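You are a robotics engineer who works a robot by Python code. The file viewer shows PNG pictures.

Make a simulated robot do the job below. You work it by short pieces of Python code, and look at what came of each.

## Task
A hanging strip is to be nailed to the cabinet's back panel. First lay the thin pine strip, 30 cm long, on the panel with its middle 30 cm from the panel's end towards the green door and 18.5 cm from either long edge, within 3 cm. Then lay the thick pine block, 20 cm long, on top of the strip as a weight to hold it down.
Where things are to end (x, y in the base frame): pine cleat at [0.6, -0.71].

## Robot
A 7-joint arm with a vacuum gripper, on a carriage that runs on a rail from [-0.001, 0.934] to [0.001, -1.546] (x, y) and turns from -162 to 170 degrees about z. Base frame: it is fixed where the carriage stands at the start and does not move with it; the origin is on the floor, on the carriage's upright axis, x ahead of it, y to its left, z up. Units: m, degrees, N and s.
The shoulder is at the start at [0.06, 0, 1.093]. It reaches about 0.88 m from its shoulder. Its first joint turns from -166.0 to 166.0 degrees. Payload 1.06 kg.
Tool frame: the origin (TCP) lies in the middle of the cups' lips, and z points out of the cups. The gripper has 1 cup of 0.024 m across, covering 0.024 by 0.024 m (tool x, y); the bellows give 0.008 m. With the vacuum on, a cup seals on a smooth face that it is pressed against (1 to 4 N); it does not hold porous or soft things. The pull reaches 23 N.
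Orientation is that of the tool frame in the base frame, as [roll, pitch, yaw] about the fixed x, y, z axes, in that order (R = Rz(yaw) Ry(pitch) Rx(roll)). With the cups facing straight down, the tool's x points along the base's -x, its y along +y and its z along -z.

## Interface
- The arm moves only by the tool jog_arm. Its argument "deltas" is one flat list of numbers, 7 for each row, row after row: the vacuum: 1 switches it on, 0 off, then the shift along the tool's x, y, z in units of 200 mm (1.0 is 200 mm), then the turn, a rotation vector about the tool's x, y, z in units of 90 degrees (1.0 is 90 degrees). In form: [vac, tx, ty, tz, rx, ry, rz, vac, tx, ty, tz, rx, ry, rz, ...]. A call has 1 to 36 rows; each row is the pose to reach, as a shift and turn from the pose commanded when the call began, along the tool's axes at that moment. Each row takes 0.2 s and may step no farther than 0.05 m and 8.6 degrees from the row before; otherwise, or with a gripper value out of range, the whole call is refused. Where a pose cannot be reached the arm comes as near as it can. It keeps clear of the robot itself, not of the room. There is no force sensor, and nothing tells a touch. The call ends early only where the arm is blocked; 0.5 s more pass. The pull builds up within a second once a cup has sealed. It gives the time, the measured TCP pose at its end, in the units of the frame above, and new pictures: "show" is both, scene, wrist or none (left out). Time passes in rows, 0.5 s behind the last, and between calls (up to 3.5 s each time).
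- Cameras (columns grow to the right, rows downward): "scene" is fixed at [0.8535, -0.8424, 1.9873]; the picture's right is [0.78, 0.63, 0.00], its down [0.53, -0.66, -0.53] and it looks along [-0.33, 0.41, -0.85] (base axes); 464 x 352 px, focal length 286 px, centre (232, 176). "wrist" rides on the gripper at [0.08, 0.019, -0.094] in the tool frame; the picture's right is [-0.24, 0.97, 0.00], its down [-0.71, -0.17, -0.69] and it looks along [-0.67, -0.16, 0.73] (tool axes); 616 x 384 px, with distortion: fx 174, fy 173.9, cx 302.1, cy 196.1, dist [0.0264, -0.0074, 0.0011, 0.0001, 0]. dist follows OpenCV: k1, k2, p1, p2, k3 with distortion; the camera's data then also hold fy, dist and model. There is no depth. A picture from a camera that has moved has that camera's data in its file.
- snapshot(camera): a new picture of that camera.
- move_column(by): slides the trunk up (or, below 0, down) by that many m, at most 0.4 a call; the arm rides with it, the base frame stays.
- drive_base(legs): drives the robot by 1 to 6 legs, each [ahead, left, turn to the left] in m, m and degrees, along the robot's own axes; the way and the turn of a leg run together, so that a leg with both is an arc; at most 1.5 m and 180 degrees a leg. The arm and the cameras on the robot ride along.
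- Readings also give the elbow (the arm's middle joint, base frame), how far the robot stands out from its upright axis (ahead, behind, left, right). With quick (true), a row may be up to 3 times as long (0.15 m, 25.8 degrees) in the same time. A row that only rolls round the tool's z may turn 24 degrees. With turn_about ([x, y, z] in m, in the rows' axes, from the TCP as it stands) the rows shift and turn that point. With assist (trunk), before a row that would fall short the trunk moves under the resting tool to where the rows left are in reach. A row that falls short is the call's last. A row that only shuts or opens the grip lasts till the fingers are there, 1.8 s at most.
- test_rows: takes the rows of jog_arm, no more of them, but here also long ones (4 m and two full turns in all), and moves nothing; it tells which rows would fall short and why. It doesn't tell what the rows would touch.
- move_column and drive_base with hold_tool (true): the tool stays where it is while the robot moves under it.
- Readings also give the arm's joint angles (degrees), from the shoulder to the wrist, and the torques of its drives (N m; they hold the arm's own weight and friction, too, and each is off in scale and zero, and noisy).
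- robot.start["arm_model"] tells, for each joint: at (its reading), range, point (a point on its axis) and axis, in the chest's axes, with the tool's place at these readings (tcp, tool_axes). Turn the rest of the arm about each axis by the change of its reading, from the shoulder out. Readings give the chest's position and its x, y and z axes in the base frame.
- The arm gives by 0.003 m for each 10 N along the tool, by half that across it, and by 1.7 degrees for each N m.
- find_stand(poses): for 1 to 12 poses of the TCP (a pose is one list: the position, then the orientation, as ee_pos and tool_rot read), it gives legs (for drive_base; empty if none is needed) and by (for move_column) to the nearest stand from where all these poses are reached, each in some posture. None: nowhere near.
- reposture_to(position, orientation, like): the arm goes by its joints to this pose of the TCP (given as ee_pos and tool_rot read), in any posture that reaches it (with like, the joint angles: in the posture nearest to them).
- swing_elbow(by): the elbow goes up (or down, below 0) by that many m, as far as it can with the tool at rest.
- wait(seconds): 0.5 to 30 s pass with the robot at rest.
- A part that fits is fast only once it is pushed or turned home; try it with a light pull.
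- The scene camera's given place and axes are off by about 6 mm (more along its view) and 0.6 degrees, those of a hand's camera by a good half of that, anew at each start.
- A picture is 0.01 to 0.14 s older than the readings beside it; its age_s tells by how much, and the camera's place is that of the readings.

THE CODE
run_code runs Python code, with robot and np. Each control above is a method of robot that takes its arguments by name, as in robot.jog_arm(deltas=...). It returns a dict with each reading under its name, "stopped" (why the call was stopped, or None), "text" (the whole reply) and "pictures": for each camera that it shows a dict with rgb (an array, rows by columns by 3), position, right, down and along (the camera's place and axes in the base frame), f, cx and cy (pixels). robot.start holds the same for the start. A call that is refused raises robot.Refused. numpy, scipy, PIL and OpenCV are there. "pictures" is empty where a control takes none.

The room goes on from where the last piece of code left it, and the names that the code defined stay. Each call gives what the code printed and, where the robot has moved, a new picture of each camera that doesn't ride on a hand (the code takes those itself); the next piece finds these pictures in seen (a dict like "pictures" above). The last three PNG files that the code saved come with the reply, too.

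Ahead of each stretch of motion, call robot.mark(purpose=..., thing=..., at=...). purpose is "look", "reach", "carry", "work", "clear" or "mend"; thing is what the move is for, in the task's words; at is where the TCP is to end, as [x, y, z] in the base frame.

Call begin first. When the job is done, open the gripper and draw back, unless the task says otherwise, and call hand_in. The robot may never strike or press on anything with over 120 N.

Request:
begin()

```text
The code runs in /workdir/runs/start0.
clock: 0.0
ee_pos: [0.3598, 0.0756, 1.3533]
tool_rot: [180.0, 0.0, -179.9]
joint angles: [-3.1, -9.4, 9.1, 84.2, 1.5, 105.0, 12.5]
joint torques: [-0.97, -5.17, -0.54, -5.46, 0.07, 0.03, -0.02]
elbow: [0.0414, 0.0035, 1.4264]
trunk travel left (down, up): [-0.5, 0.09]
robot x, y, heading: [0.0007, 0.0036, -0.1]
stands out: [0.405, 0.223, 1.144, 1.756]
chest position: [-0.0008, -0.0002, 1.0936]
chest axes: [[1.0, 0.0, 0.0], [0.0, 1.0, 0.0], [0.0, 0.0, 1.0]]
at 0 s; pictures: scene
```

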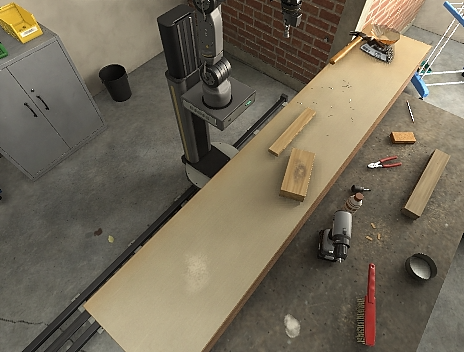

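```python
import json
from PIL import Image
for k,v in robot.start.items():
    if k!='pictures': print(k, v)
print({c:{k:v for k,v in p.items() if k!='rgb'} for c,p in robot.start['pictures'].items()})
s=robot.snapshot(camera='scene'); w=robot.snapshot(camera='wrist')
print(s.keys())
S=s['pictures']['scene']; W=w['pictures']['wrist']
print({k:v for k,v in W.items() if k!='rgb'})
Image.fromarray(S['rgb']).resize((464*3,352*3),Image.BICUBIC).save('s.png')
Image.fromarray(W['rgb']).resize((616*2,384*2),Image.BICUBIC).save('w.png')
```

```text
stopped None
text clock: 0.0
ee_pos: [0.3598, 0.0756, 1.3533]
tool_rot: [180.0, 0.0, -179.9]
joint angles: [-3.1, -9.4, 9.1, 84.2, 1.5, 105.0, 12.5]
joint torques: [-0.97, -5.17, -0.54, -5.46, 0.07, 0.03, -0.02]
elbow: [0.0414, 0.0035, 1.4264]
trunk travel left (down, up): [-0.5, 0.09]
robot x, y, heading: [0.0007, 0.0036, -0.1]
stands out: [0.405, 0.223, 1.144, 1.756]
chest position: [-0.0008, -0.0002, 1.0936]
chest axes: [[1.0, 0.0, 0.0], [0.0, 1.0, 0.0], [0.0, 0.0, 1.0]]
clock 0.0
ee_pos [0.3598, 0.0756, 1.3533]
tool_rot [180.0, 0.0, -179.9]
joint angles [-3.1, -9.4, 9.1, 84.2, 1.5, 105.0, 12.5]
joint torques [-0.97, -5.17, -0.54, -5.46, 0.07, 0.03, -0.02]
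elbow [0.0414, 0.0035, 1.4264]
trunk travel left (down, up) [-0.5, 0.09]
robot x, y, heading [0.0007, 0.0036, -0.1]
stands out [0.405, 0.223, 1.144, 1.756]
chest position [-0.0008, -0.0002, 1.0936]
chest axes [[1.0, 0.0, 0.0], [0.0, 1.0, 0.0], [0.0, 0.0, 1.0]]
arm_model {'at': [-3.1, -9.36, 9.11, 84.2, 1.53, 105.04, 12.49], 'range': [[-164.0, 164.0], [-84.0, 118.0], [-147.0, 147.0], [2.0, 147.0], [-164.0, 164.0], [-115.0, 115.0], [-172.0, 172.0]], 'point': [[0.06, 0.0, -0.1637], [0.06, 0.0, 0.0], [0.0438, -0.0009, 0.0981], [0.0418, 0.0049, 0.3329], [0.1372, 0.027, 0.3975], [0.3601, 0.0764, 0.4588], [0.3601, 0.0764, 0.3888]], 'axis': [[0.0, 0.0, -1.0], [-0.0541, 0.9985, 0.0], [-0.1625, -0.0088, 0.9867], [-0.2094, 0.9775, -0.0258], [0.9429, 0.2088, 0.2595], [-0.2162, 0.9763, 0.0], [0.0, 0.0, -1.0]], 'slides': [False, False, False, False, False, False, False], 'tcp': [0.36, 0.0764, 0.2608], 'tool_axes': [[-1.0, 0.0, 0.0], [0.0, 1.0, 0.0], [0.0, 0.0, -1.0]]}
{'scene': {'position': array([ 0.8535, -0.8424,  1.9873]), 'right': array([0.7786, 0.6275, 0.    ]), 'down': array([ 0.5325, -0.6608, -0.5289]), 'along': array([-0.3318,  0.4118, -0.8487]), 'f': 285.8, 'cx': 232.0, 'cy': 176.0, 'age_s': 0.058}, 'wrist': {'position': array([0.2802, 0.0976, 1.4475]), 'right': array([2.361e-01, 9.718e-01, 1.000e-04]), 'down': array([ 0.7082, -0.1722,  0.6847]), 'along': array([ 0.6653, -0.1616, -0.7289]), 'f': 174.0, 'cx': 302.1, 'cy': 196.1, 'fy': 173.9, 'dist': array([ 0.0264, -0.0074,  0.0011,  0.0001,  0.    ]), 'model': 'radial', 'age_s': 0.033}}
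dict_keys(['stopped', 'text', 'taken', 'pictures'])
{'position': array([0.2802, 0.0976, 1.4475]), 'right': array([2.361e-01, 9.718e-01, 1.000e-04]), 'down': array([ 0.7082, -0.1722,  0.6847]), 'along': array([ 0.6653, -0.1616, -0.7289]), 'f': 174.0, 'cx': 302.1, 'cy': 196.1, 'fy': 173.9, 'dist': array([ 0.0264, -0.0074,  0.0011,  0.0001,  0.    ]), 'model': 'radial', 'age_s': 0.033}
at 0 s; pictures: s.png, w.png
```

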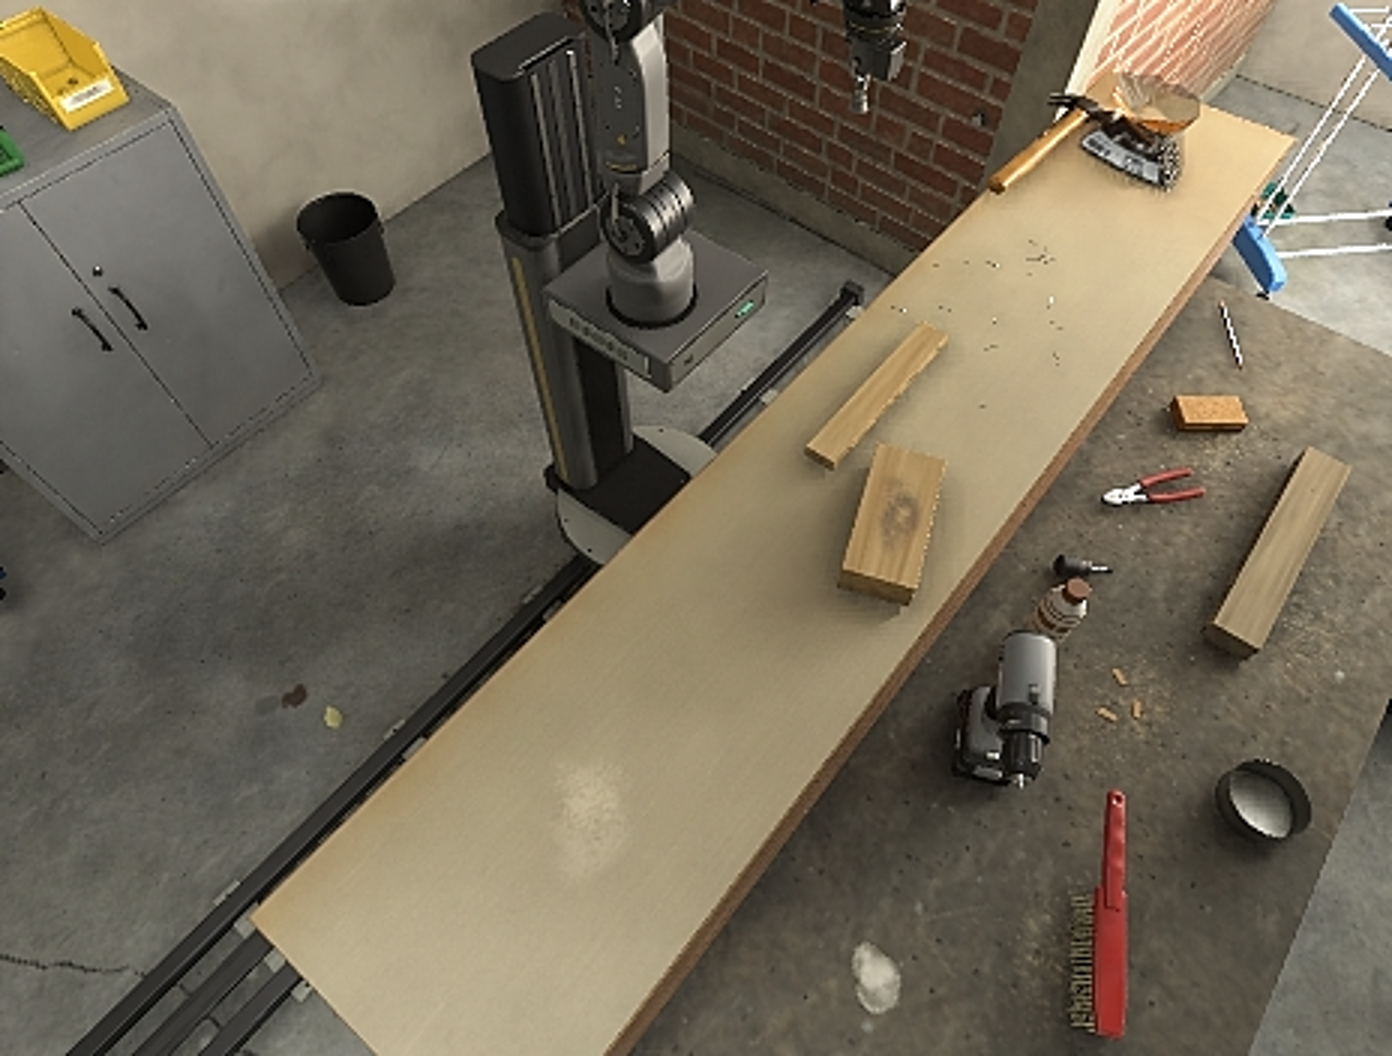

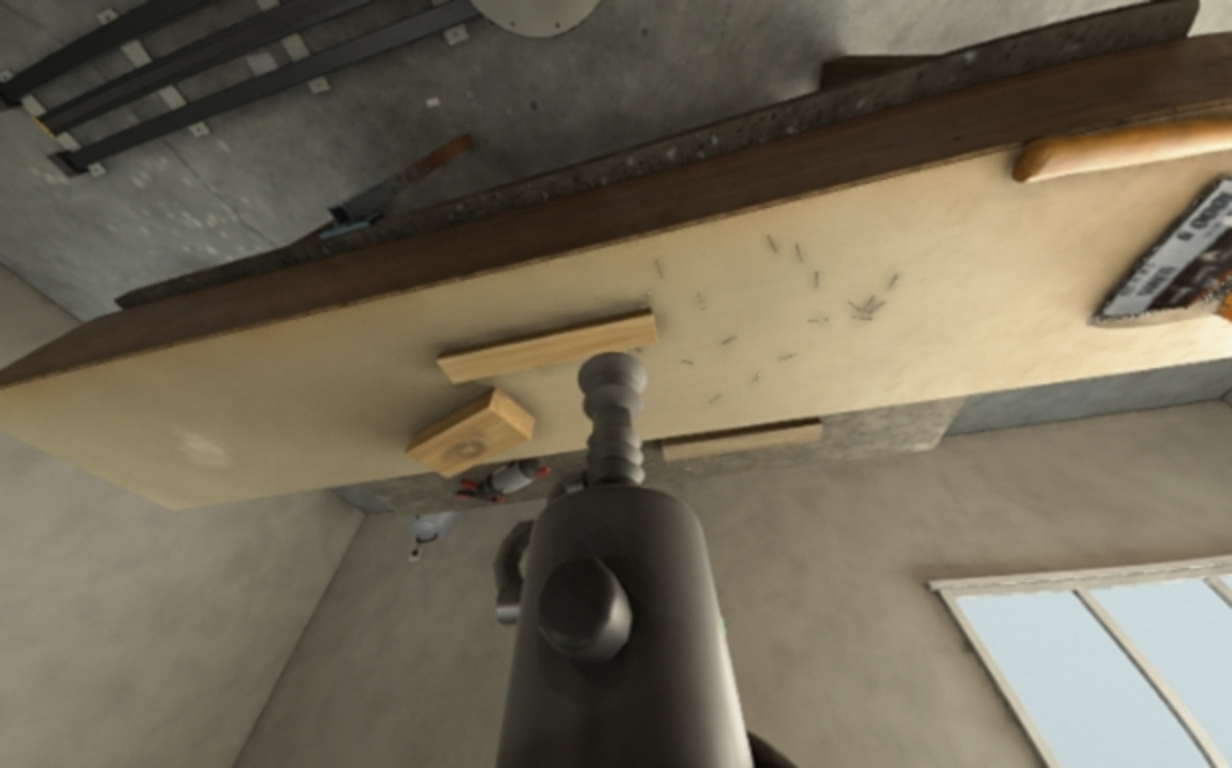

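```python
import cv2
from PIL import ImageDraw
def crop(P,x0,y0,x1,y1,k,name,pts=None,grid=10):
    im=Image.fromarray(P['rgb']).crop((x0,y0,x1,y1)).resize(((x1-x0)*k,(y1-y0)*k),Image.BICUBIC)
    d=ImageDraw.Draw(im)
    for x in range((x0//grid+1)*grid,x1,grid):
        d.line([((x-x0+.5)*k,0),((x-x0+.5)*k,8)],fill=(255,0,0)); d.text(((x-x0+.5)*k+2,8),str(x),fill=(255,255,0))
    for y in range((y0//grid+1)*grid,y1,grid):
        d.line([(0,(y-y0+.5)*k),(8,(y-y0+.5)*k)],fill=(255,0,0)); d.text((10,(y-y0+.5)*k-4),str(y),fill=(255,255,0))
    if pts is not None:
        for (u,v) in pts:
            X,Y=(u-x0+.5)*k,(v-y0+.5)*k
            d.ellipse([X-2,Y-2,X+2,Y+2],fill=(255,0,0))
    im.save(name)
crop(S,255,95,335,210,10,'s.png')
crop(W,190,140,340,250,8,'w.png')
```

```text
at 0 s; pictures: s.png, w.png
```

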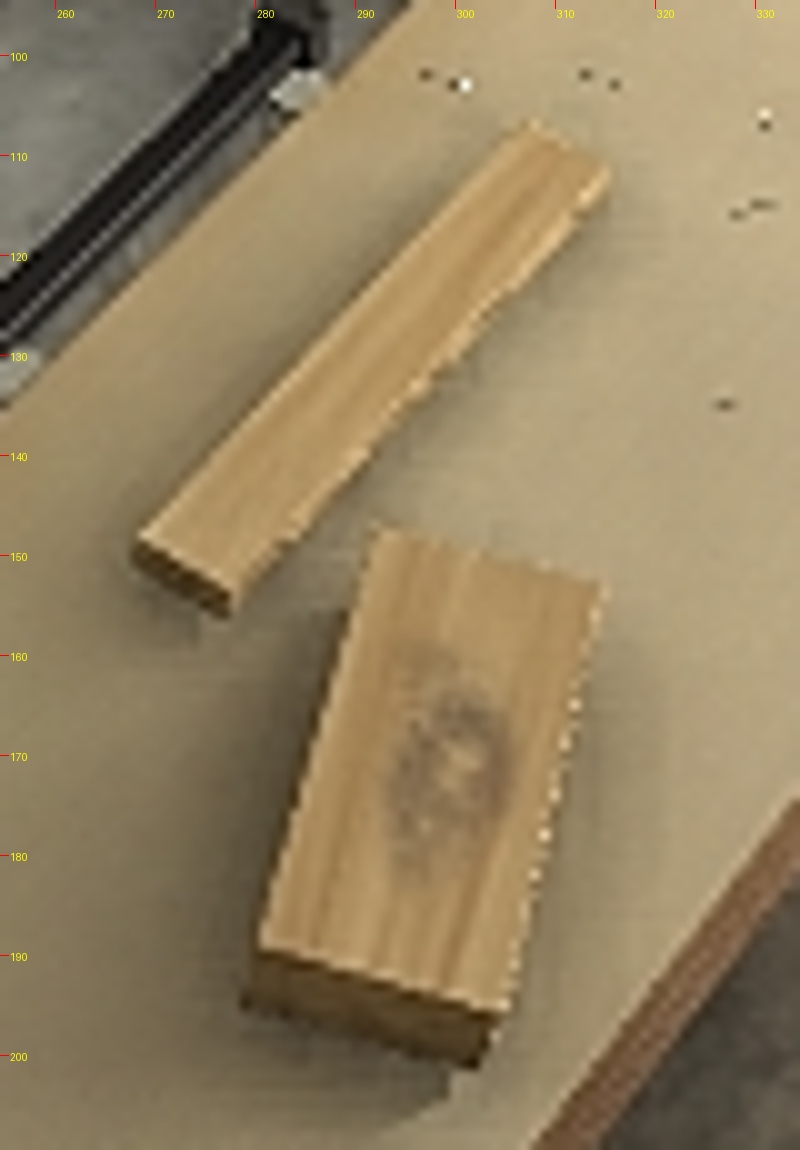

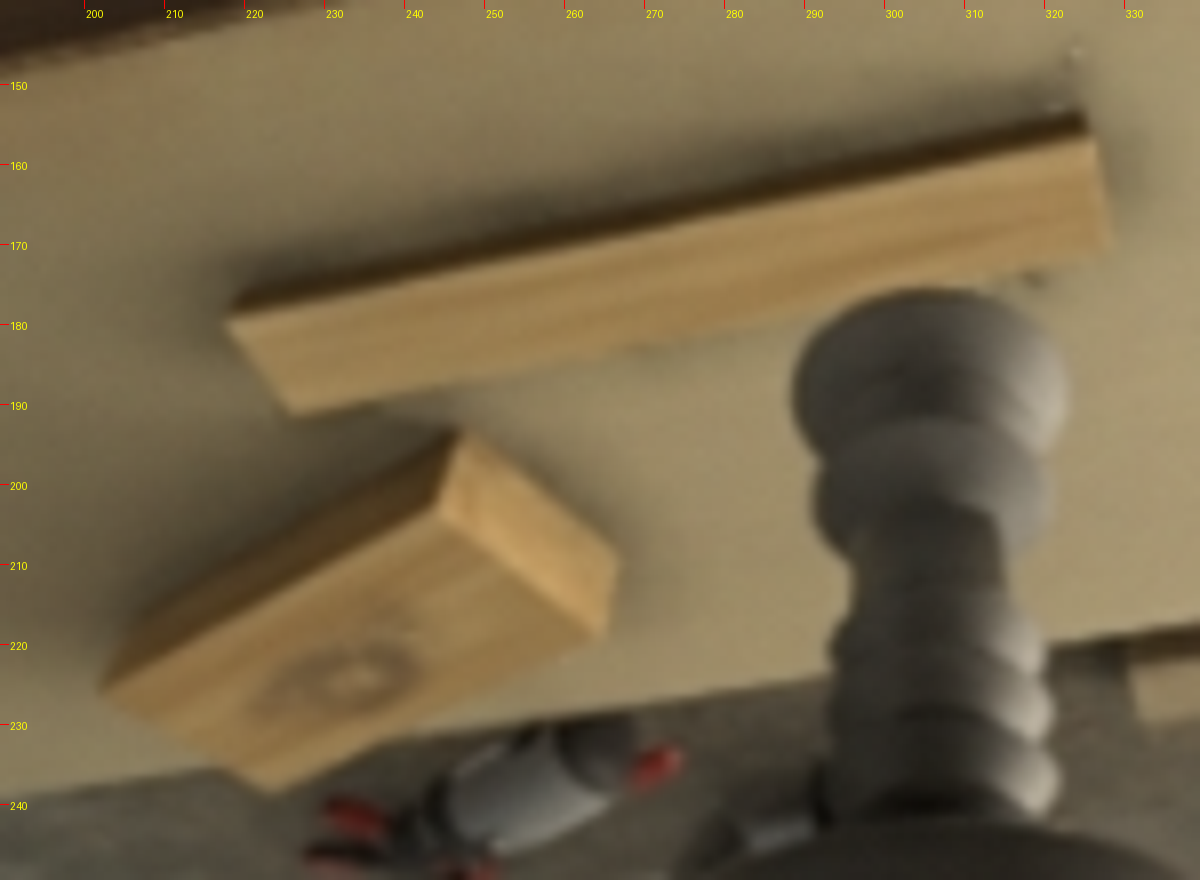

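```python
def ray(P,uv):
    u,v=uv[0]+.5,uv[1]+.5
    if 'dist' in P:
        K=np.array([[P['f'],0,P['cx']],[0,P['fy'],P['cy']],[0,0,1]])
        x,y=cv2.undistortPoints(np.array([[[u,v]]],float),K,np.array(P['dist']))[0,0]
    else: x,y=(u-P['cx'])/P['f'],(v-P['cy'])/P['f']
    d=x*np.array(P['right'])+y*np.array(P['down'])+np.array(P['along'])
    return np.array(P['position']),d/np.linalg.norm(d)
def proj(P,X):
    X=np.atleast_2d(X)-P['position']
    c=np.c_[X@P['right'],X@P['down'],X@P['along']]
    if 'dist' in P:
        K=np.array([[P['f'],0,P['cx']],[0,P['fy'],P['cy']],[0,0,1]])
        return cv2.projectPoints(c,np.zeros(3),np.zeros(3),K,np.array(P['dist']))[0][:,0]-.5
    return c[:,:2]/c[:,2:]*P['f']+[P['cx']-.5,P['cy']-.5]
def tri(*obs):
    A=np.zeros((3,3));b=np.zeros(3);rs=[ray(*o) for o in obs]
    for o,d in rs:
        M=np.eye(3)-np.outer(d,d);A+=M;b+=M@o
    X=np.linalg.solve(A,b)
    return X,[np.linalg.norm(np.cross(X-o,d)) for o,d in rs]
def onz(P,uv,z):
    o,d=ray(P,uv);return o+d*(z-o[2])/d[2]
np.set_printoptions(precision=4,suppress=True)
sS=[(267.8,148.2),(277.6,153.6),(315.5,110.8),(307.3,106.2)]
sW=[(217.5,179.5),(226,191.5),(328.5,170.5),(326.2,156.5)]
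bS=[(280.2,188.8),(305,195.6),(315,152.8),(292,146.8)]
bW=[(202,226),(223.5,238.7),(265,218.7),(244,203)]
for a,b in ((sS,sW),(bS,bW)):
    Xs=[]
    for p,q in zip(a,b):
        X,e=tri((S,p),(W,q));print(X,np.array(e));Xs.append(X)
    Xs=np.array(Xs);print('c',Xs.mean(0),np.linalg.norm(Xs-np.roll(Xs,1,0),axis=1))
print(tri((S,(83.5,304.5)),(W,(-3,195))))
crop(S,60,260,240,352,6,'s.png')
crop(W,0,130,160,280,7,'w.png')
crop(S,320,10,450,100,8,'s2.png')
```

```text
[ 0.5211 -0.2003  1.0602] [0.0035 0.0035]
[ 0.5672 -0.1997  1.0616] [0.0044 0.0044]
[0.5665 0.1061 1.0567] [0.0034 0.0034]
[0.5228 0.1066 1.057 ] [0.0043 0.0043]
c [ 0.5444 -0.0468  1.0589] [0.307  0.0461 0.3058 0.0438]
[ 0.6708 -0.3411  1.0859] [0.0035 0.0035]
[ 0.7554 -0.3103  1.0877] [0.0036 0.0036]
[ 0.6872 -0.1215  1.0851] [0.0037 0.0037]
[ 0.6017 -0.1534  1.0867] [0.0033 0.0033]
c [ 0.6788 -0.2316  1.0863] [0.2    0.09   0.2007 0.0913]
(array([ 0.4221, -1.0278,  1.0068]), [np.float64(0.013880576738025363), np.float64(0.013880576738025235)])
at 0 s; pictures: s.png, w.png, s2.png
```

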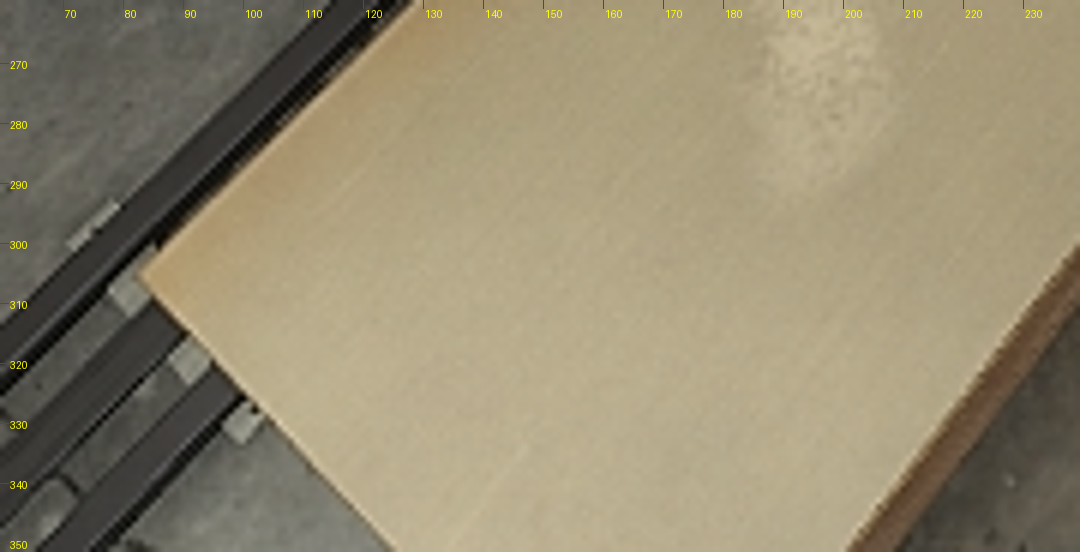

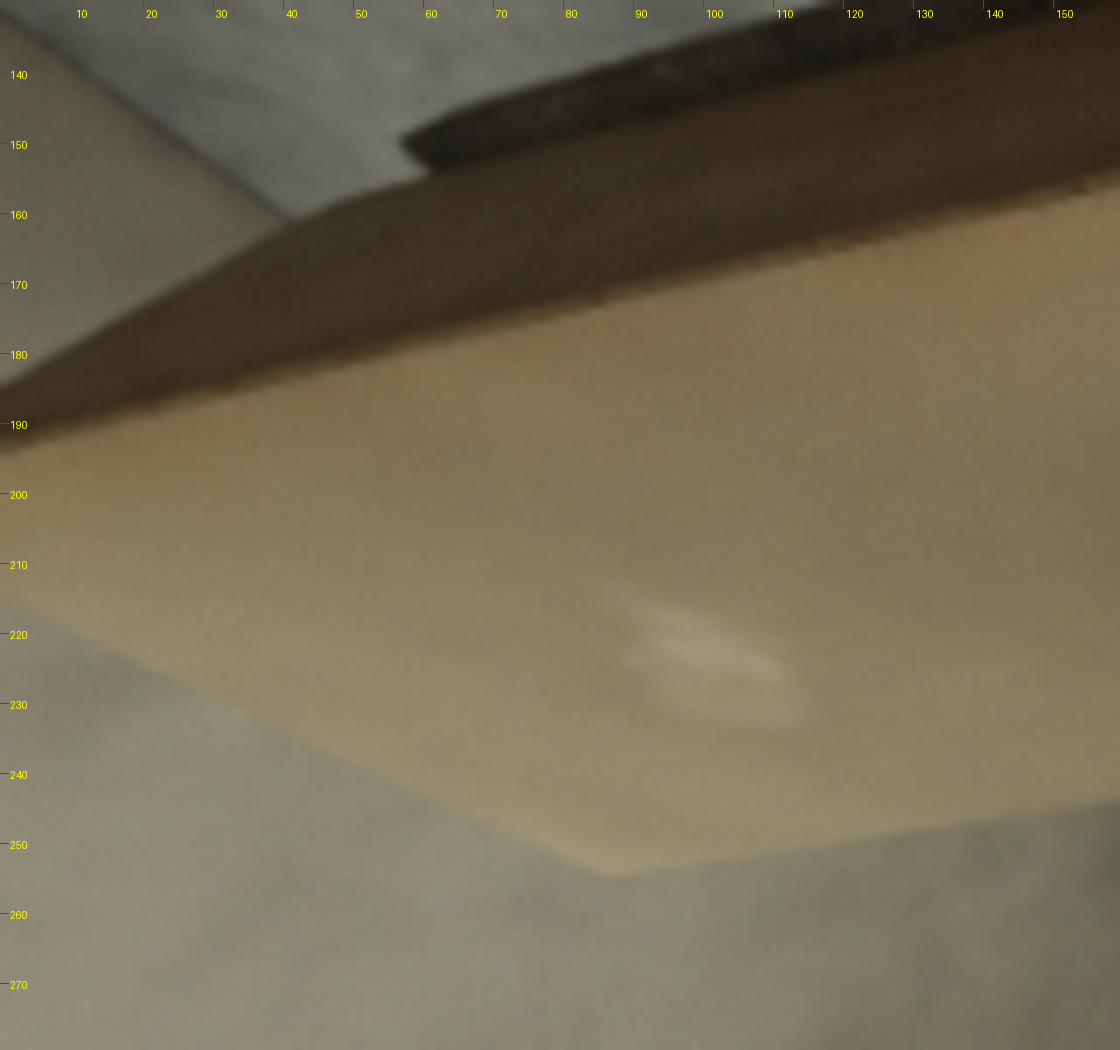

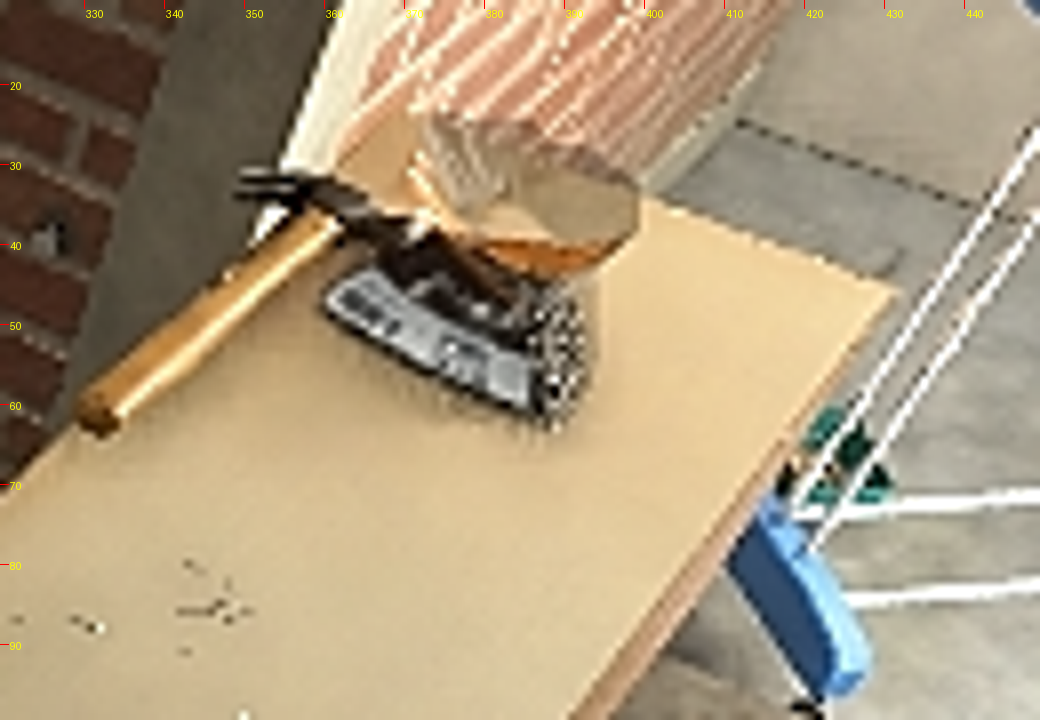

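```python
for z in (1.035,1.04,1.045):
    print(z)
    for nm,P,uv in [('S near corner',S,(82.3,305)),('S end edge',S,(125.5,351)),('S near edge',S,(129,260)),('S near edge',S,(255,135.5)),('S near edge',S,(320,71.5)),('S far edge',S,(200.5,351)),('S far edge',S,(239.5,299.5)),('S far edge',S,(307,209.3)),('S far corner +',S,(431.3,45.5)),
       ('W far corner',W,(86,254.8)),('W end edge',W,(0,215)),('W near edge',W,(0,193.5)),('W near edge',W,(159,154.5)),('W far edge',W,(159,243.6)),('W far edge',W,(290,224))]:
        print('  ',nm,onz(P,uv,z))
print(tri((S,(278.3,195)),(W,(204.3,220))))
print(tri((S,(326.9,135)),(W,(357,199))))
```

```text
1.035
   S near corner [ 0.4186 -1.0307  1.035 ]
   S end edge [ 0.6153 -1.0264  1.035 ]
   S near edge [ 0.4237 -0.8506  1.035 ]
   S near edge [ 0.4327 -0.1591  1.035 ]
   S near edge [0.4407 0.3861 1.035 ]
   S far edge [ 0.7811 -0.8927  1.035 ]
   S far edge [ 0.7837 -0.7164  1.035 ]
   S far edge [ 0.7875 -0.3205  1.035 ]
   S far corner + [0.807  0.9601 1.035 ]
   W far corner [ 0.7841 -1.0476  1.035 ]
   W end edge [ 0.4923 -1.0609  1.035 ]
   W near edge [ 0.4201 -0.9185  1.035 ]
   W near edge [ 0.4235 -0.323   1.035 ]
   W far edge [ 0.7862 -0.6557  1.035 ]
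   W far edge [ 0.7915 -0.0724  1.035 ]
1.04
   S near corner [ 0.4209 -1.0297  1.04  ]
   S end edge [ 0.6165 -1.0254  1.04  ]
   S near edge [ 0.426  -0.8505  1.04  ]
   S near edge [ 0.4349 -0.1627  1.04  ]
   S near edge [0.4429 0.3796 1.04  ]
   S far edge [ 0.7814 -0.8925  1.04  ]
   S far edge [ 0.7841 -0.7171  1.04  ]
   S far edge [ 0.7879 -0.3232  1.04  ]
   S far corner + [0.8072 0.9506 1.04  ]
   W far corner [ 0.778  -1.0337  1.04  ]
   W end edge [ 0.4897 -1.0469  1.04  ]
   W near edge [ 0.4184 -0.9061  1.04  ]
   W near edge [ 0.4218 -0.318   1.04  ]
   W far edge [ 0.7801 -0.6466  1.04  ]
   W far edge [ 0.7853 -0.0704  1.04  ]
1.045
   S near corner [ 0.4232 -1.0287  1.045 ]
   S end edge [ 0.6178 -1.0244  1.045 ]
   S near edge [ 0.4282 -0.8505  1.045 ]
   S near edge [ 0.4371 -0.1662  1.045 ]
   S near edge [0.445  0.3732 1.045 ]
   S far edge [ 0.7818 -0.8922  1.045 ]
   S far edge [ 0.7845 -0.7177  1.045 ]
   S far edge [ 0.7882 -0.326   1.045 ]
   S far corner + [0.8075 0.9412 1.045 ]
   W far corner [ 0.7719 -1.0198  1.045 ]
   W end edge [ 0.4871 -1.0329  1.045 ]
   W near edge [ 0.4167 -0.8938  1.045 ]
   W near edge [ 0.4201 -0.3129  1.045 ]
   W far edge [ 0.774  -0.6375  1.045 ]
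   W far edge [ 0.7791 -0.0683  1.045 ]
(array([ 0.6744, -0.3497,  1.0552]), [np.float64(0.002809719654708152), np.float64(0.0028097196547082364)])
(array([0.6846, 0.1373, 1.0064]), [np.float64(0.059320074377482594), np.float64(0.0593200743774827)])
at 0 s; pictures: none, as the robot has not moved
```

```python
from scipy.spatial.transform import Rotation as Rot
def Rof(rpy): return Rot.from_euler('xyz',rpy,degrees=True)
def Rdown(yaw): return Rof([180,0,180+yaw])
cmd={'p':np.array(robot.start['ee_pos']),'R':Rdown(0)}
def mkrows(poses,vac):
    out=[]
    vacs=vac if hasattr(vac,'__len__') else [vac]*len(poses)
    for (p,R),v in zip(poses,vacs):
        t=cmd['R'].inv().apply(np.array(p)-cmd['p'])/0.2
        r=(cmd['R'].inv()*R).as_rotvec(degrees=True)/90
        out+= [float(v)]+[float(x) for x in t]+[float(x) for x in r]
    return out
def bez(ctrl,R1,step=0.04,n=None):
    ctrl=np.array([cmd['p']]+list(ctrl)); from math import comb
    t=np.linspace(0,1,400);m=len(ctrl)-1
    C=sum(comb(m,i)*((1-t)**(m-i)*t**i)[:,None]*ctrl[i] for i in range(m+1))
    L=np.r_[0,np.cumsum(np.linalg.norm(np.diff(C,axis=0),axis=1))]
    rv=(cmd['R'].inv()*R1).as_rotvec()
    if n is None: n=max(2,int(np.ceil(1.5*L[-1]/step)),int(np.ceil(1.5*np.degrees(np.linalg.norm(rv))/7)))
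    u=np.arange(1,n+1)/n; s=3*u**2-2*u**3
    return [(np.array([np.interp(si*L[-1],L,C[:,k]) for k in range(3)]),cmd['R']*Rot.from_rotvec(rv*si)) for si in s]
log=[]
def go(poses,vac,show='both'):
    r=robot.jog_arm(deltas=mkrows(poses,vac),show=show)
    cmd['p'],cmd['R']=np.array(poses[-1][0]),poses[-1][1]
    print(r['text']);print('stopped',r['stopped'],'cmd',cmd['p']);log.append(r)
    return r
print(robot.find_stand(poses=[[0.6,-0.71,1.06,180,0,180],[0.6,-0.71,1.2,180,0,180],[0.679,-0.232,1.085,180,0,-160],[0.679,-0.232,1.2,180,0,-160]])['text'])
tgt=np.array([0.544,-0.047,1.125])
P=bez([[0.52,-0.03,1.30],tgt],Rdown(0),step=0.045)
t=robot.test_rows(deltas=mkrows(P,0));print(len(P),t['text'])
```

```text
legs: None
by: None
12 every row is in reach
at 0 s; pictures: scene
```

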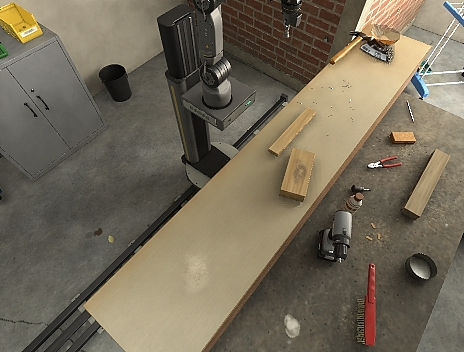

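```python
for nm,ps in [('tgt',[[0.6,-0.71,1.06,180,0,180],[0.6,-0.71,1.15,180,0,180]]),
 ('blk',[[0.679,-0.232,1.082,180,0,-160]]),
 ('blk+',[[0.679,-0.232,1.082,180,0,-160],[0.679,-0.232,1.14,180,0,-160]]),
 ('both',[[0.6,-0.71,1.055,180,0,180],[0.6,-0.71,1.13,180,0,180],[0.679,-0.232,1.082,180,0,-160],[0.679,-0.232,1.12,180,0,-160]]),
 ('all',[[0.544,-0.047,1.055,180,0,180],[0.6,-0.71,1.055,180,0,180],[0.679,-0.232,1.082,180,0,-160]])]:
    print(nm,robot.find_stand(poses=ps)['text'].replace('\n',' '))
am=robot.start['arm_model']
def fk(q):
    pts=np.array(am['point']);ax=np.array(am['axis']);R=np.eye(3);t=np.zeros(3)
    out=[]
    for i in range(7):
        out.append(R@pts[i]+t)
        Ri=Rot.from_rotvec(ax[i]/np.linalg.norm(ax[i])*np.radians(q[i]-am['at'][i])).as_matrix()
        t=R@(pts[i]-Ri@pts[i])+t;R=R@Ri
    return R@np.array(am['tcp'])+t,R@np.array(am['tool_axes']).T,out
for e in (2,10,20,30,40,50,60):
    q=list(am['at']);q[3]=e
    o=fk(q)[2];print(e,np.linalg.norm(o[5]-o[1]))
```

```text
tgt legs: [[0.0006, -0.6742, 0.0]] by: 0.0
blk legs: [[0.0002, -0.2242, 0.0]] by: 0.0
blk+ legs: None by: None
both legs: None by: None
all legs: None by: None
2 0.6802912698117495
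10 0.6829626436844851
20 0.6816254803095613
30 0.6751037022856208
40 0.663447031552588
50 0.6467443471323013
60 0.6251230238956184
at 0 s; pictures: scene
```

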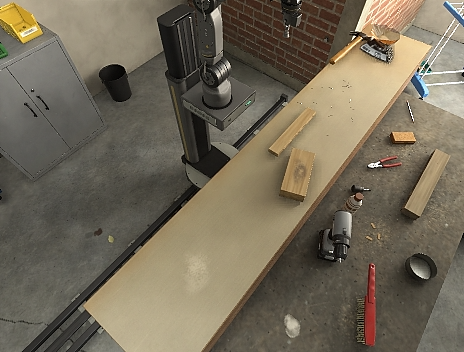

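```python
robot.mark(purpose='reach',thing='thin pine strip',at=[0.544,-0.047,1.057])
r=go(P,0)
W1=r['pictures']['wrist'];S1=r['pictures']['scene']
print({k:v for k,v in W1.items() if k!='rgb'})
Image.fromarray(W1['rgb']).resize((616*2,384*2),Image.BICUBIC).save('w.png')
crop(S1,240,60,340,210,7,'s.png')
```

```text
clock: 2.9
ee_pos: [0.5448, -0.0455, 1.1251]
tool_rot: [180.0, 0.0, -179.9]
joint angles: [5.7, 19.3, 0.4, 88.4, -0.1, 72.3, -5.2]
joint torques: [-0.93, -14.56, -0.3, -5.71, 0.06, 0.02, -0.03]
elbow: [0.2038, -0.0147, 1.3933]
joints allow a turn about the tool's z of: [190.0, -180.0]
trunk travel left (down, up): [-0.5, 0.09]
robot x, y, heading: [0.0007, 0.0036, -0.1]
stands out: [0.586, 0.223, 1.144, 1.756]
chest position: [-0.0007, -0.0002, 1.0936]
chest axes: [[1.0, 0.0, -0.0001], [0.0, 1.0, 0.0], [0.0001, 0.0, 1.0]]
stopped None cmd [ 0.544 -0.047  1.125]
{'position': array([ 0.4639, -0.0248,  1.2176]), 'right': array([0.2336, 0.9723, 0.0005]), 'down': array([ 0.7076, -0.1704,  0.6857]), 'along': array([ 0.6669, -0.1599, -0.7279]), 'f': 174.0, 'cx': 302.1, 'cy': 196.1, 'fy': 173.9, 'dist': array([ 0.0264, -0.0074,  0.0011,  0.0001,  0.    ]), 'model': 'radial', 'age_s': 0.026}
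at 3 s; pictures: scene, w.png, s.png
```

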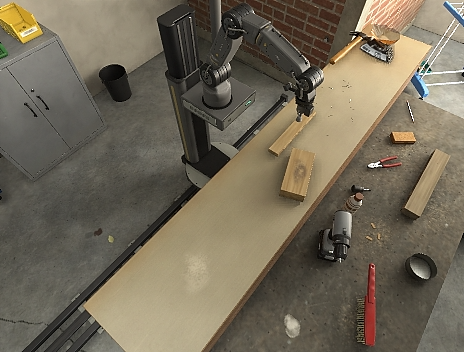

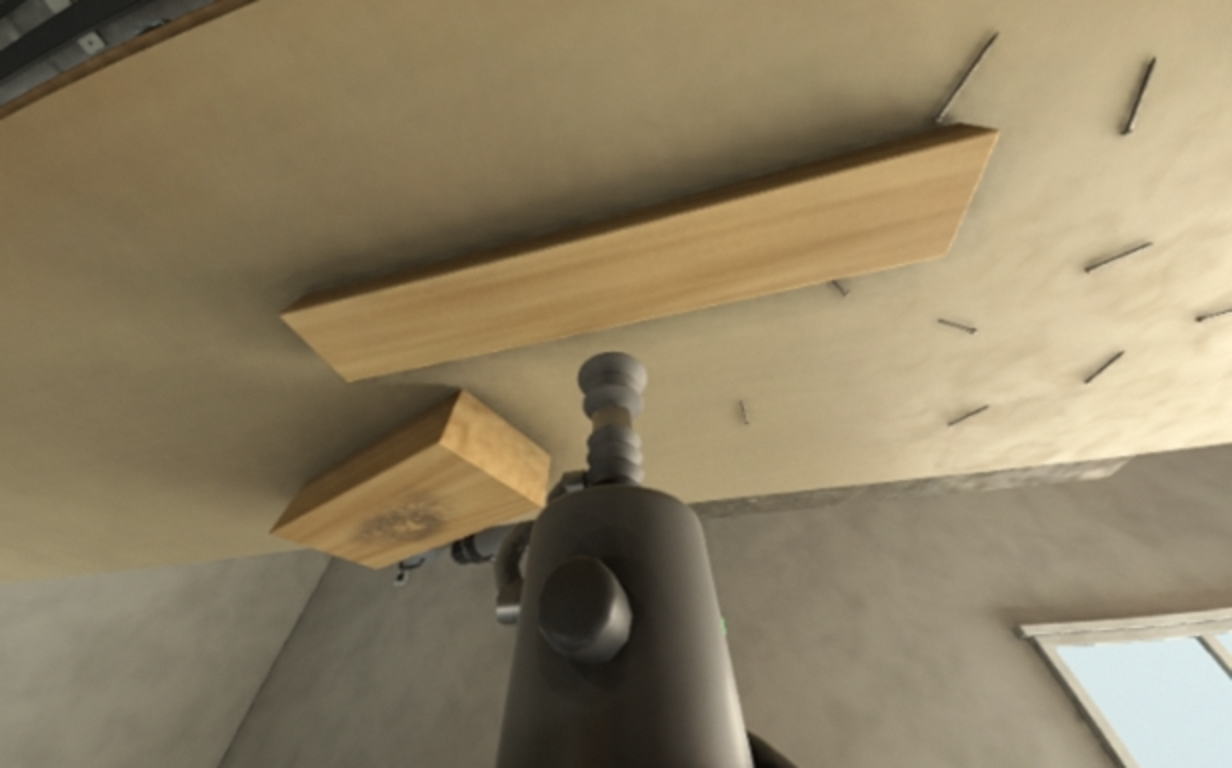

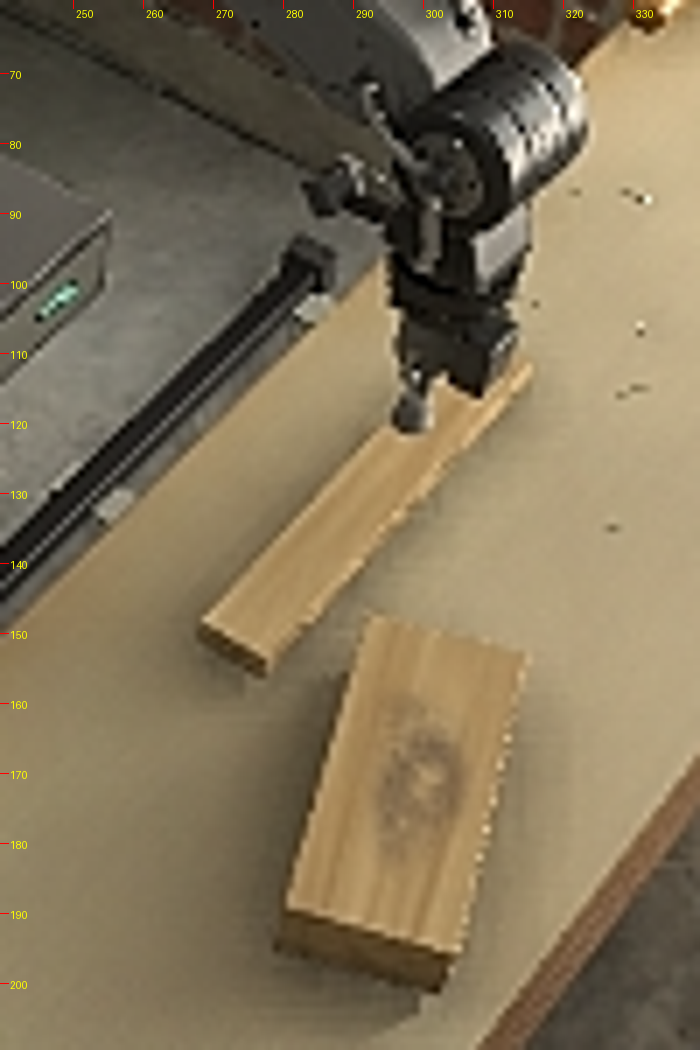

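```python
crop(W1,125,130,290,300,7,'w.png')
crop(W1,440,45,520,140,10,'w2.png')
crop(W1,275,165,340,250,10,'w3.png',pts=proj(W1,np.array(r['ee_pos'])+0.012*np.c_[np.cos(np.arange(0,6.28,.3)),np.sin(np.arange(0,6.28,.3)),np.zeros(21)]))
```

```text
at 3 s; pictures: w.png, w2.png, w3.png
```

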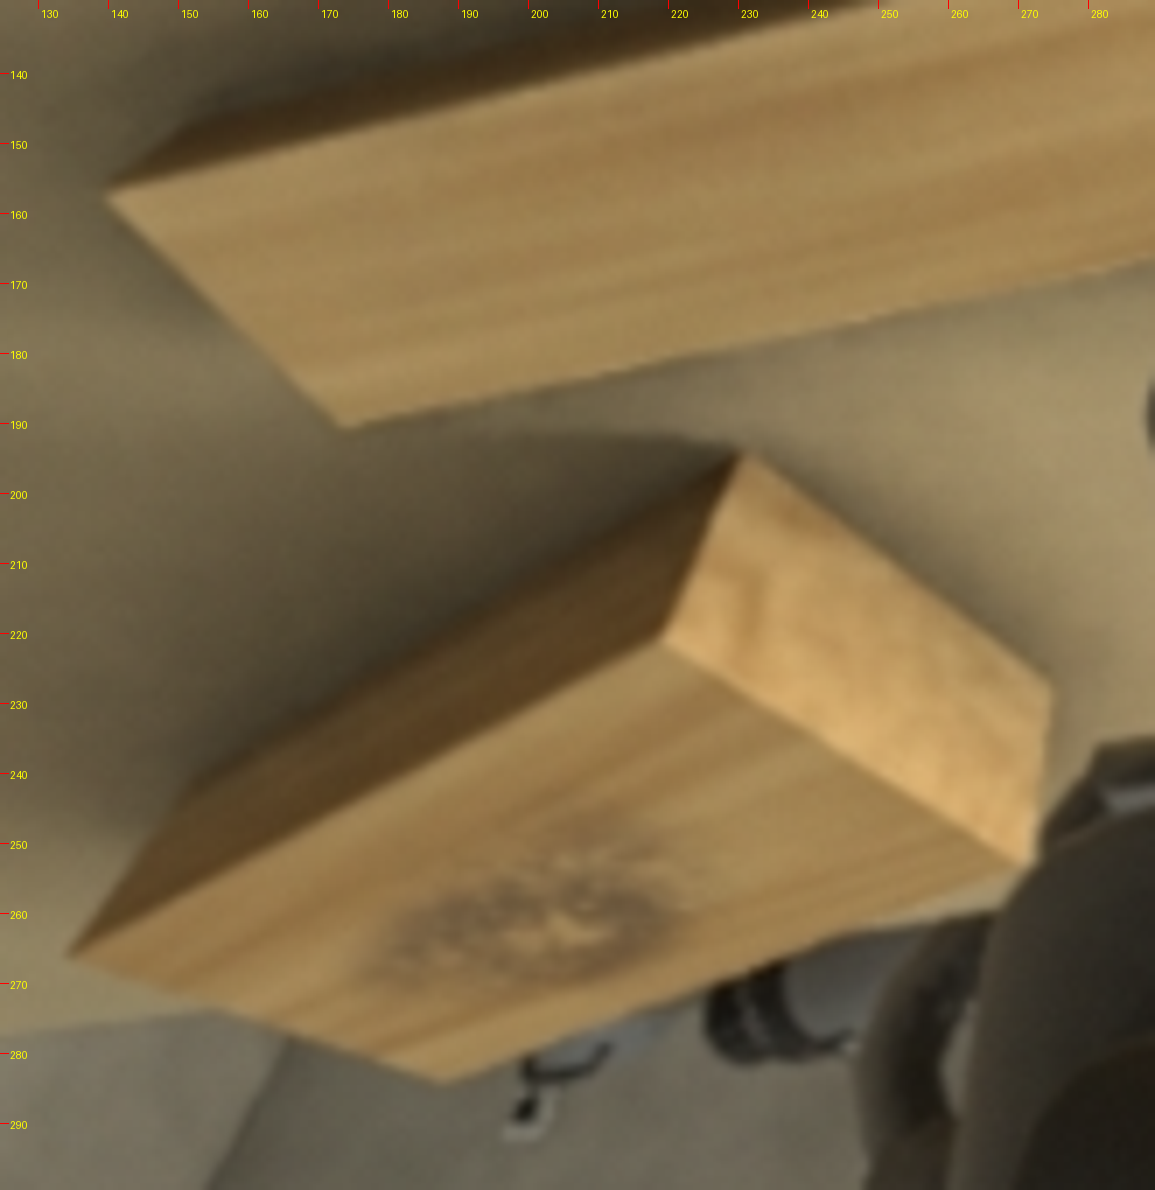

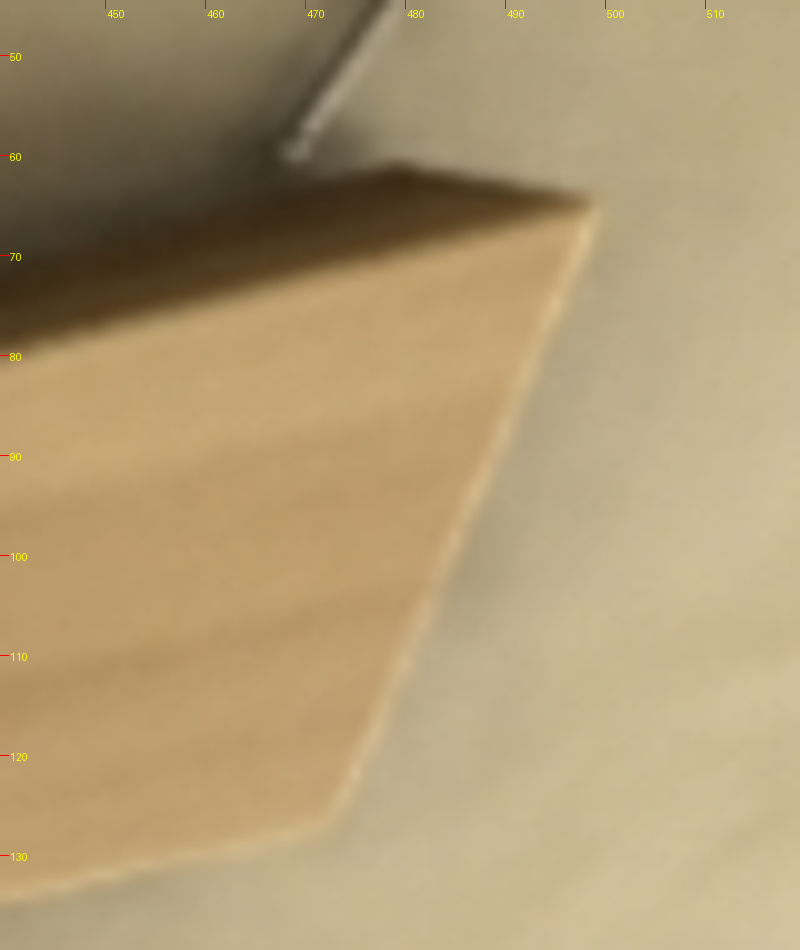

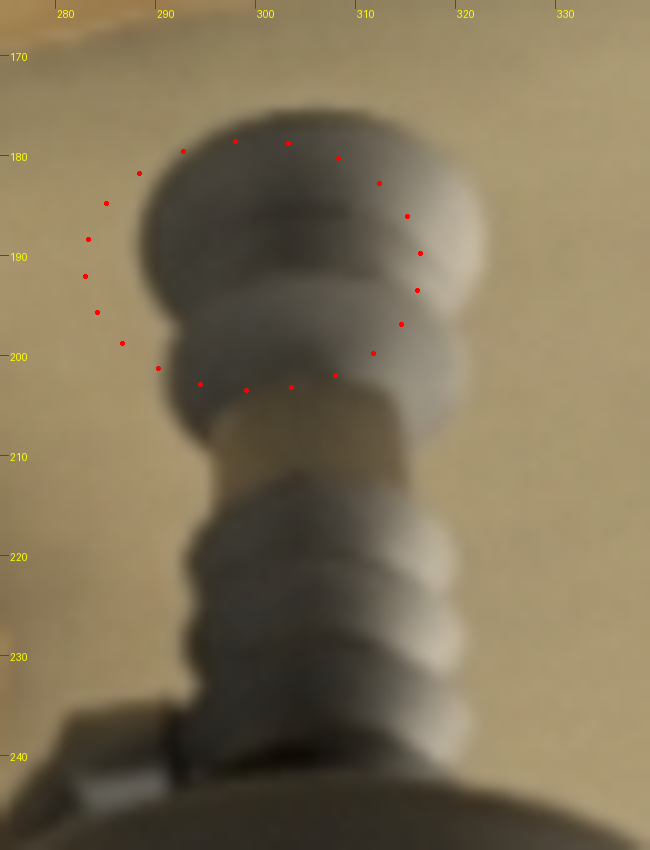

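```python
from scipy.optimize import least_squares
def adj(P,d,dp=np.zeros(3)):
    B=np.c_[P['right'],P['down'],P['along']]
    U,_,Vt=np.linalg.svd(B);B=U@Vt
    B2=B@Rot.from_rotvec(d[3:6]).as_matrix()
    Q=dict(P);Q['position']=np.array(P['position'])+B@d[:3]+dp
    Q['right'],Q['down'],Q['along']=B2.T
    return Q
def box(b,z0):
    x,y,a,L,Wd,H=b
    c=np.array([[-1,-1],[1,-1],[1,1],[-1,1]])*[Wd/2,L/2]
    c=c@np.array([[np.cos(a),np.sin(a)],[-np.sin(a),np.cos(a)]])+[x,y]
    return np.r_[np.c_[c,np.full(4,z0+H)],np.c_[c,np.full(4,z0)]]
obs=[] # (picture key, box, corner, uv, sigma)
for i in range(4):
    obs+=[('S','s',i,sS[i],.6),('W','s',i,sW[i],.6),('S','b',i,bS[i],.6),('W','b',i,bW[i],.6)]
for i,uv in enumerate([(139.3,157.6),(173.3,190.8),(472.8,126.8),(499.8,64.4)]): obs.append(('W1','s',i,uv,.5))
obs+=[('W1','s',7,(479.3,60.5),.6),('W1','s',4,(151,147.8),1.2),('W','s',7,(325,153),.8),('S','s',5,(277,156.4),.8)]
for i,uv in enumerate([(134,266.3),(187.8,284.5),(272.3,253),(219.2,220.8)]): obs.append(('W1','b',i,uv,.5))
obs+=[('W1','b',7,(230.6,193.6),.6),('W1','b',6,(274.8,227.3),.7),('W1','b',4,(151,242),1.5),('W','b',7,(247.3,193.3),.7),('W','b',6,(267,209.5),.8),('S','b',4,(278.3,195),.7),('S','b',5,(302.5,201.8),.7)]
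pics={'S':S,'W':W,'W1':W1}
# tcp as seen from the camera's reported pose
def tcp_from(P,R): return np.array(P['position'])-R.apply([0.08,0.019,-0.094])
print(tcp_from(W,Rdown(0.1)),tcp_from(W1,Rdown(0.1)))
def unpack(x): return x[:6],x[6:12],x[12:18],x[18:24],x[24],x[25:28],x[28:31]
def res(x):
    dS,dW,bs,bb,z0,n0,n1=unpack(x)
    C={'S':adj(S,dS),'W':adj(W,dW,n0),'W1':adj(W1,dW,n1)}
    Bx={'s':box(bs,z0),'b':box(bb,z0)}
    e=[(proj(C[k],Bx[b][i])[0]-uv)/sg for k,b,i,uv,sg in obs]
    e.append((proj(adj(W1,dW),tcp_from(W1,Rdown(0.1)))[0]-(305.7,187.7))/1.0)
    e.append((proj(C['S'],[0.5444,-0.046,1.125])[0]-(296.8,118.7))/.7)
    e.append((proj(C['S'],[0.3598,0.0756,1.3535])[0]-(286.5,34.8))/1.0)
    e+=[dS[:3]/[.006,.006,.01],dS[3:]/np.radians(.6),dW[:3]/.0035,dW[3:]/np.radians(.35),n0/.0007,n1/.0007,[(bs[3]-.3)/.003,(bb[3]-.2)/.003]]
    return np.concatenate(e)
x0=np.r_[np.zeros(12),.544,-.047,0,.3,.045,.018,.679,-.232,.35,.2,.09,.045,1.04,np.zeros(6)]
f=least_squares(res,x0,x_scale=.01);dS,dW,bs,bb,z0,n0,n1=unpack(f.x)
sd=np.sqrt(np.diag(np.linalg.inv(f.jac.T@f.jac)))
print('cost',f.cost,len(f.fun));print(dS[:3],np.degrees(dS[3:]),dW[:3],np.degrees(dW[3:]));print(bs,bb,z0,np.degrees([bs[2],bb[2]]));print(sd[12:25]);print(np.round(f.fun,1))
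Sa=adj(S,dS);Wa=adj(W,dW,n0)
for nm,Pp,uv in [('S near corner',Sa,(82.3,305)),('S end edge',Sa,(125.5,351)),('S near edge',Sa,(129,260)),('S near edge',Sa,(255,135.5)),('S far edge',Sa,(200.5,351)),('S far edge',Sa,(239.5,299.5)),('S far edge',Sa,(307,209.3)),('S far corner +',Sa,(431.3,45.5)),
       ('W far corner',Wa,(86,254.8)),('W end edge',Wa,(0,215)),('W near edge',Wa,(0,193.5)),('W near edge',Wa,(159,154.5)),('W far edge',Wa,(159,243.6)),('W far edge',Wa,(290,224))]:
        print('  ',nm,onz(Pp,uv,z0))
```

```text
[0.3602 0.0787 1.3535] [ 0.5439 -0.0437  1.1236]
cost 9.592304894481241 96
[-0.0025 -0.0012  0.0046] [ 0.152  -0.2395 -0.3308] [-0.0024  0.0006  0.0024] [-0.168  -0.0274  0.0728]
[ 0.5381 -0.0506  0.0067  0.3007  0.0443  0.0188] [ 0.6724 -0.2326  0.3553  0.2004  0.0898  0.0442] 1.047692232712326 [ 0.3826 20.3559]
[0.0016 0.0011 0.0044 0.0015 0.0004 0.0006 0.002  0.0016 0.0052 0.0014
 0.0008 0.0007 0.002 ]
[ 0.8 -0.3 -0.1  0.5 -0.2  0.  -0.8  0.9 -0.3 -0.1  0.1 -0.2 -0.2  0.7
  0.2  0.3  0.3 -0.  -0.2  0.4 -0.  -0.2  0.1  0.6 -0.5  0.1 -0.5 -0.1
  0.4 -0.1  0.1 -0.2 -0.1 -0.  -0.1 -0.2  0.2  0.3 -0.3 -0.2  0.4  0.2
  0.3  0.2  0.2 -0.5 -0.3 -0.1 -0.2  0.4  0.8 -0.4 -1.4  0.4  0.2 -0.8
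  0.5  0.3  0.4  0.4  0.7 -0.5  0.3 -0.9  0.1 -0.8  0.1 -0.5 -0.3 -0.2
 -0.1 -0.   1.2  0.3 -1.4  0.1 -0.4 -0.2  0.5  0.3 -0.4 -0.6 -0.7  0.2
  0.7 -0.5 -0.1  0.2 -0.1 -0.3  0.2  0.2  0.3 -0.3  0.2  0.1]
   S near corner [ 0.4209 -1.0279  1.0477]
   S end edge [ 0.6144 -1.0222  1.0477]
   S near edge [ 0.4245 -0.8507  1.0477]
   S near edge [ 0.4279 -0.1692  1.0477]
   S far edge [ 0.7765 -0.8897  1.0477]
   S far edge [ 0.7779 -0.7162  1.0477]
   S far edge [ 0.7788 -0.3264  1.0477]
   S far corner + [0.7888 0.9385 1.0477]
   W far corner [ 0.7704 -1.0173  1.0477]
   W end edge [ 0.4867 -1.0276  1.0477]
   W near edge [ 0.4169 -0.889   1.0477]
   W near edge [ 0.421  -0.3127  1.0477]
   W far edge [ 0.7729 -0.637   1.0477]
   W far edge [ 0.7786 -0.0711  1.0477]
at 3 s; pictures: none, as the robot has not moved
```

```python
g=np.array([0.538,-0.0515,1.062])
P=bez([[g[0],g[1],1.105],g],Rdown(0),n=7)
P+= [P[-1]]*2
vac=[0]*5+[1]*4
robot.mark(purpose='reach',thing='thin pine strip',at=list(map(float,g)))
r=go(P,vac)
W2=r['pictures']['wrist'];S2=r['pictures']['scene']
Image.fromarray(W2['rgb']).resize((616*2,384*2),Image.BICUBIC).save('w.png')
crop(W2,275,165,340,250,10,'w3.png')
```

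```text
clock: 4.7
ee_pos: [0.5386, -0.0496, 1.0666]
tool_rot: [180.0, 0.1, -179.9]
joint angles: [6.2, 21.3, 0.1, 95.6, 0.0, 63.0, -6.1]
joint torques: [-0.89, 2.73, -0.23, 3.91, 0.05, -0.08, -0.04]
elbow: [0.2132, -0.0168, 1.3905]
joints allow a turn about the tool's z of: [190.0, -210.0]
trunk travel left (down, up): [-0.5, 0.09]
robot x, y, heading: [0.0007, 0.0036, -0.1]
stands out: [0.583, 0.223, 1.144, 1.756]
chest position: [-0.0013, -0.0001, 1.0937]
chest axes: [[1.0, 0.0, 0.0005], [0.0, 1.0, -0.0001], [-0.0005, 0.0001, 1.0]]
stopped None cmd [ 0.538  -0.0515  1.062 ]
at 5 s; pictures: scene, w.png, w3.png
```

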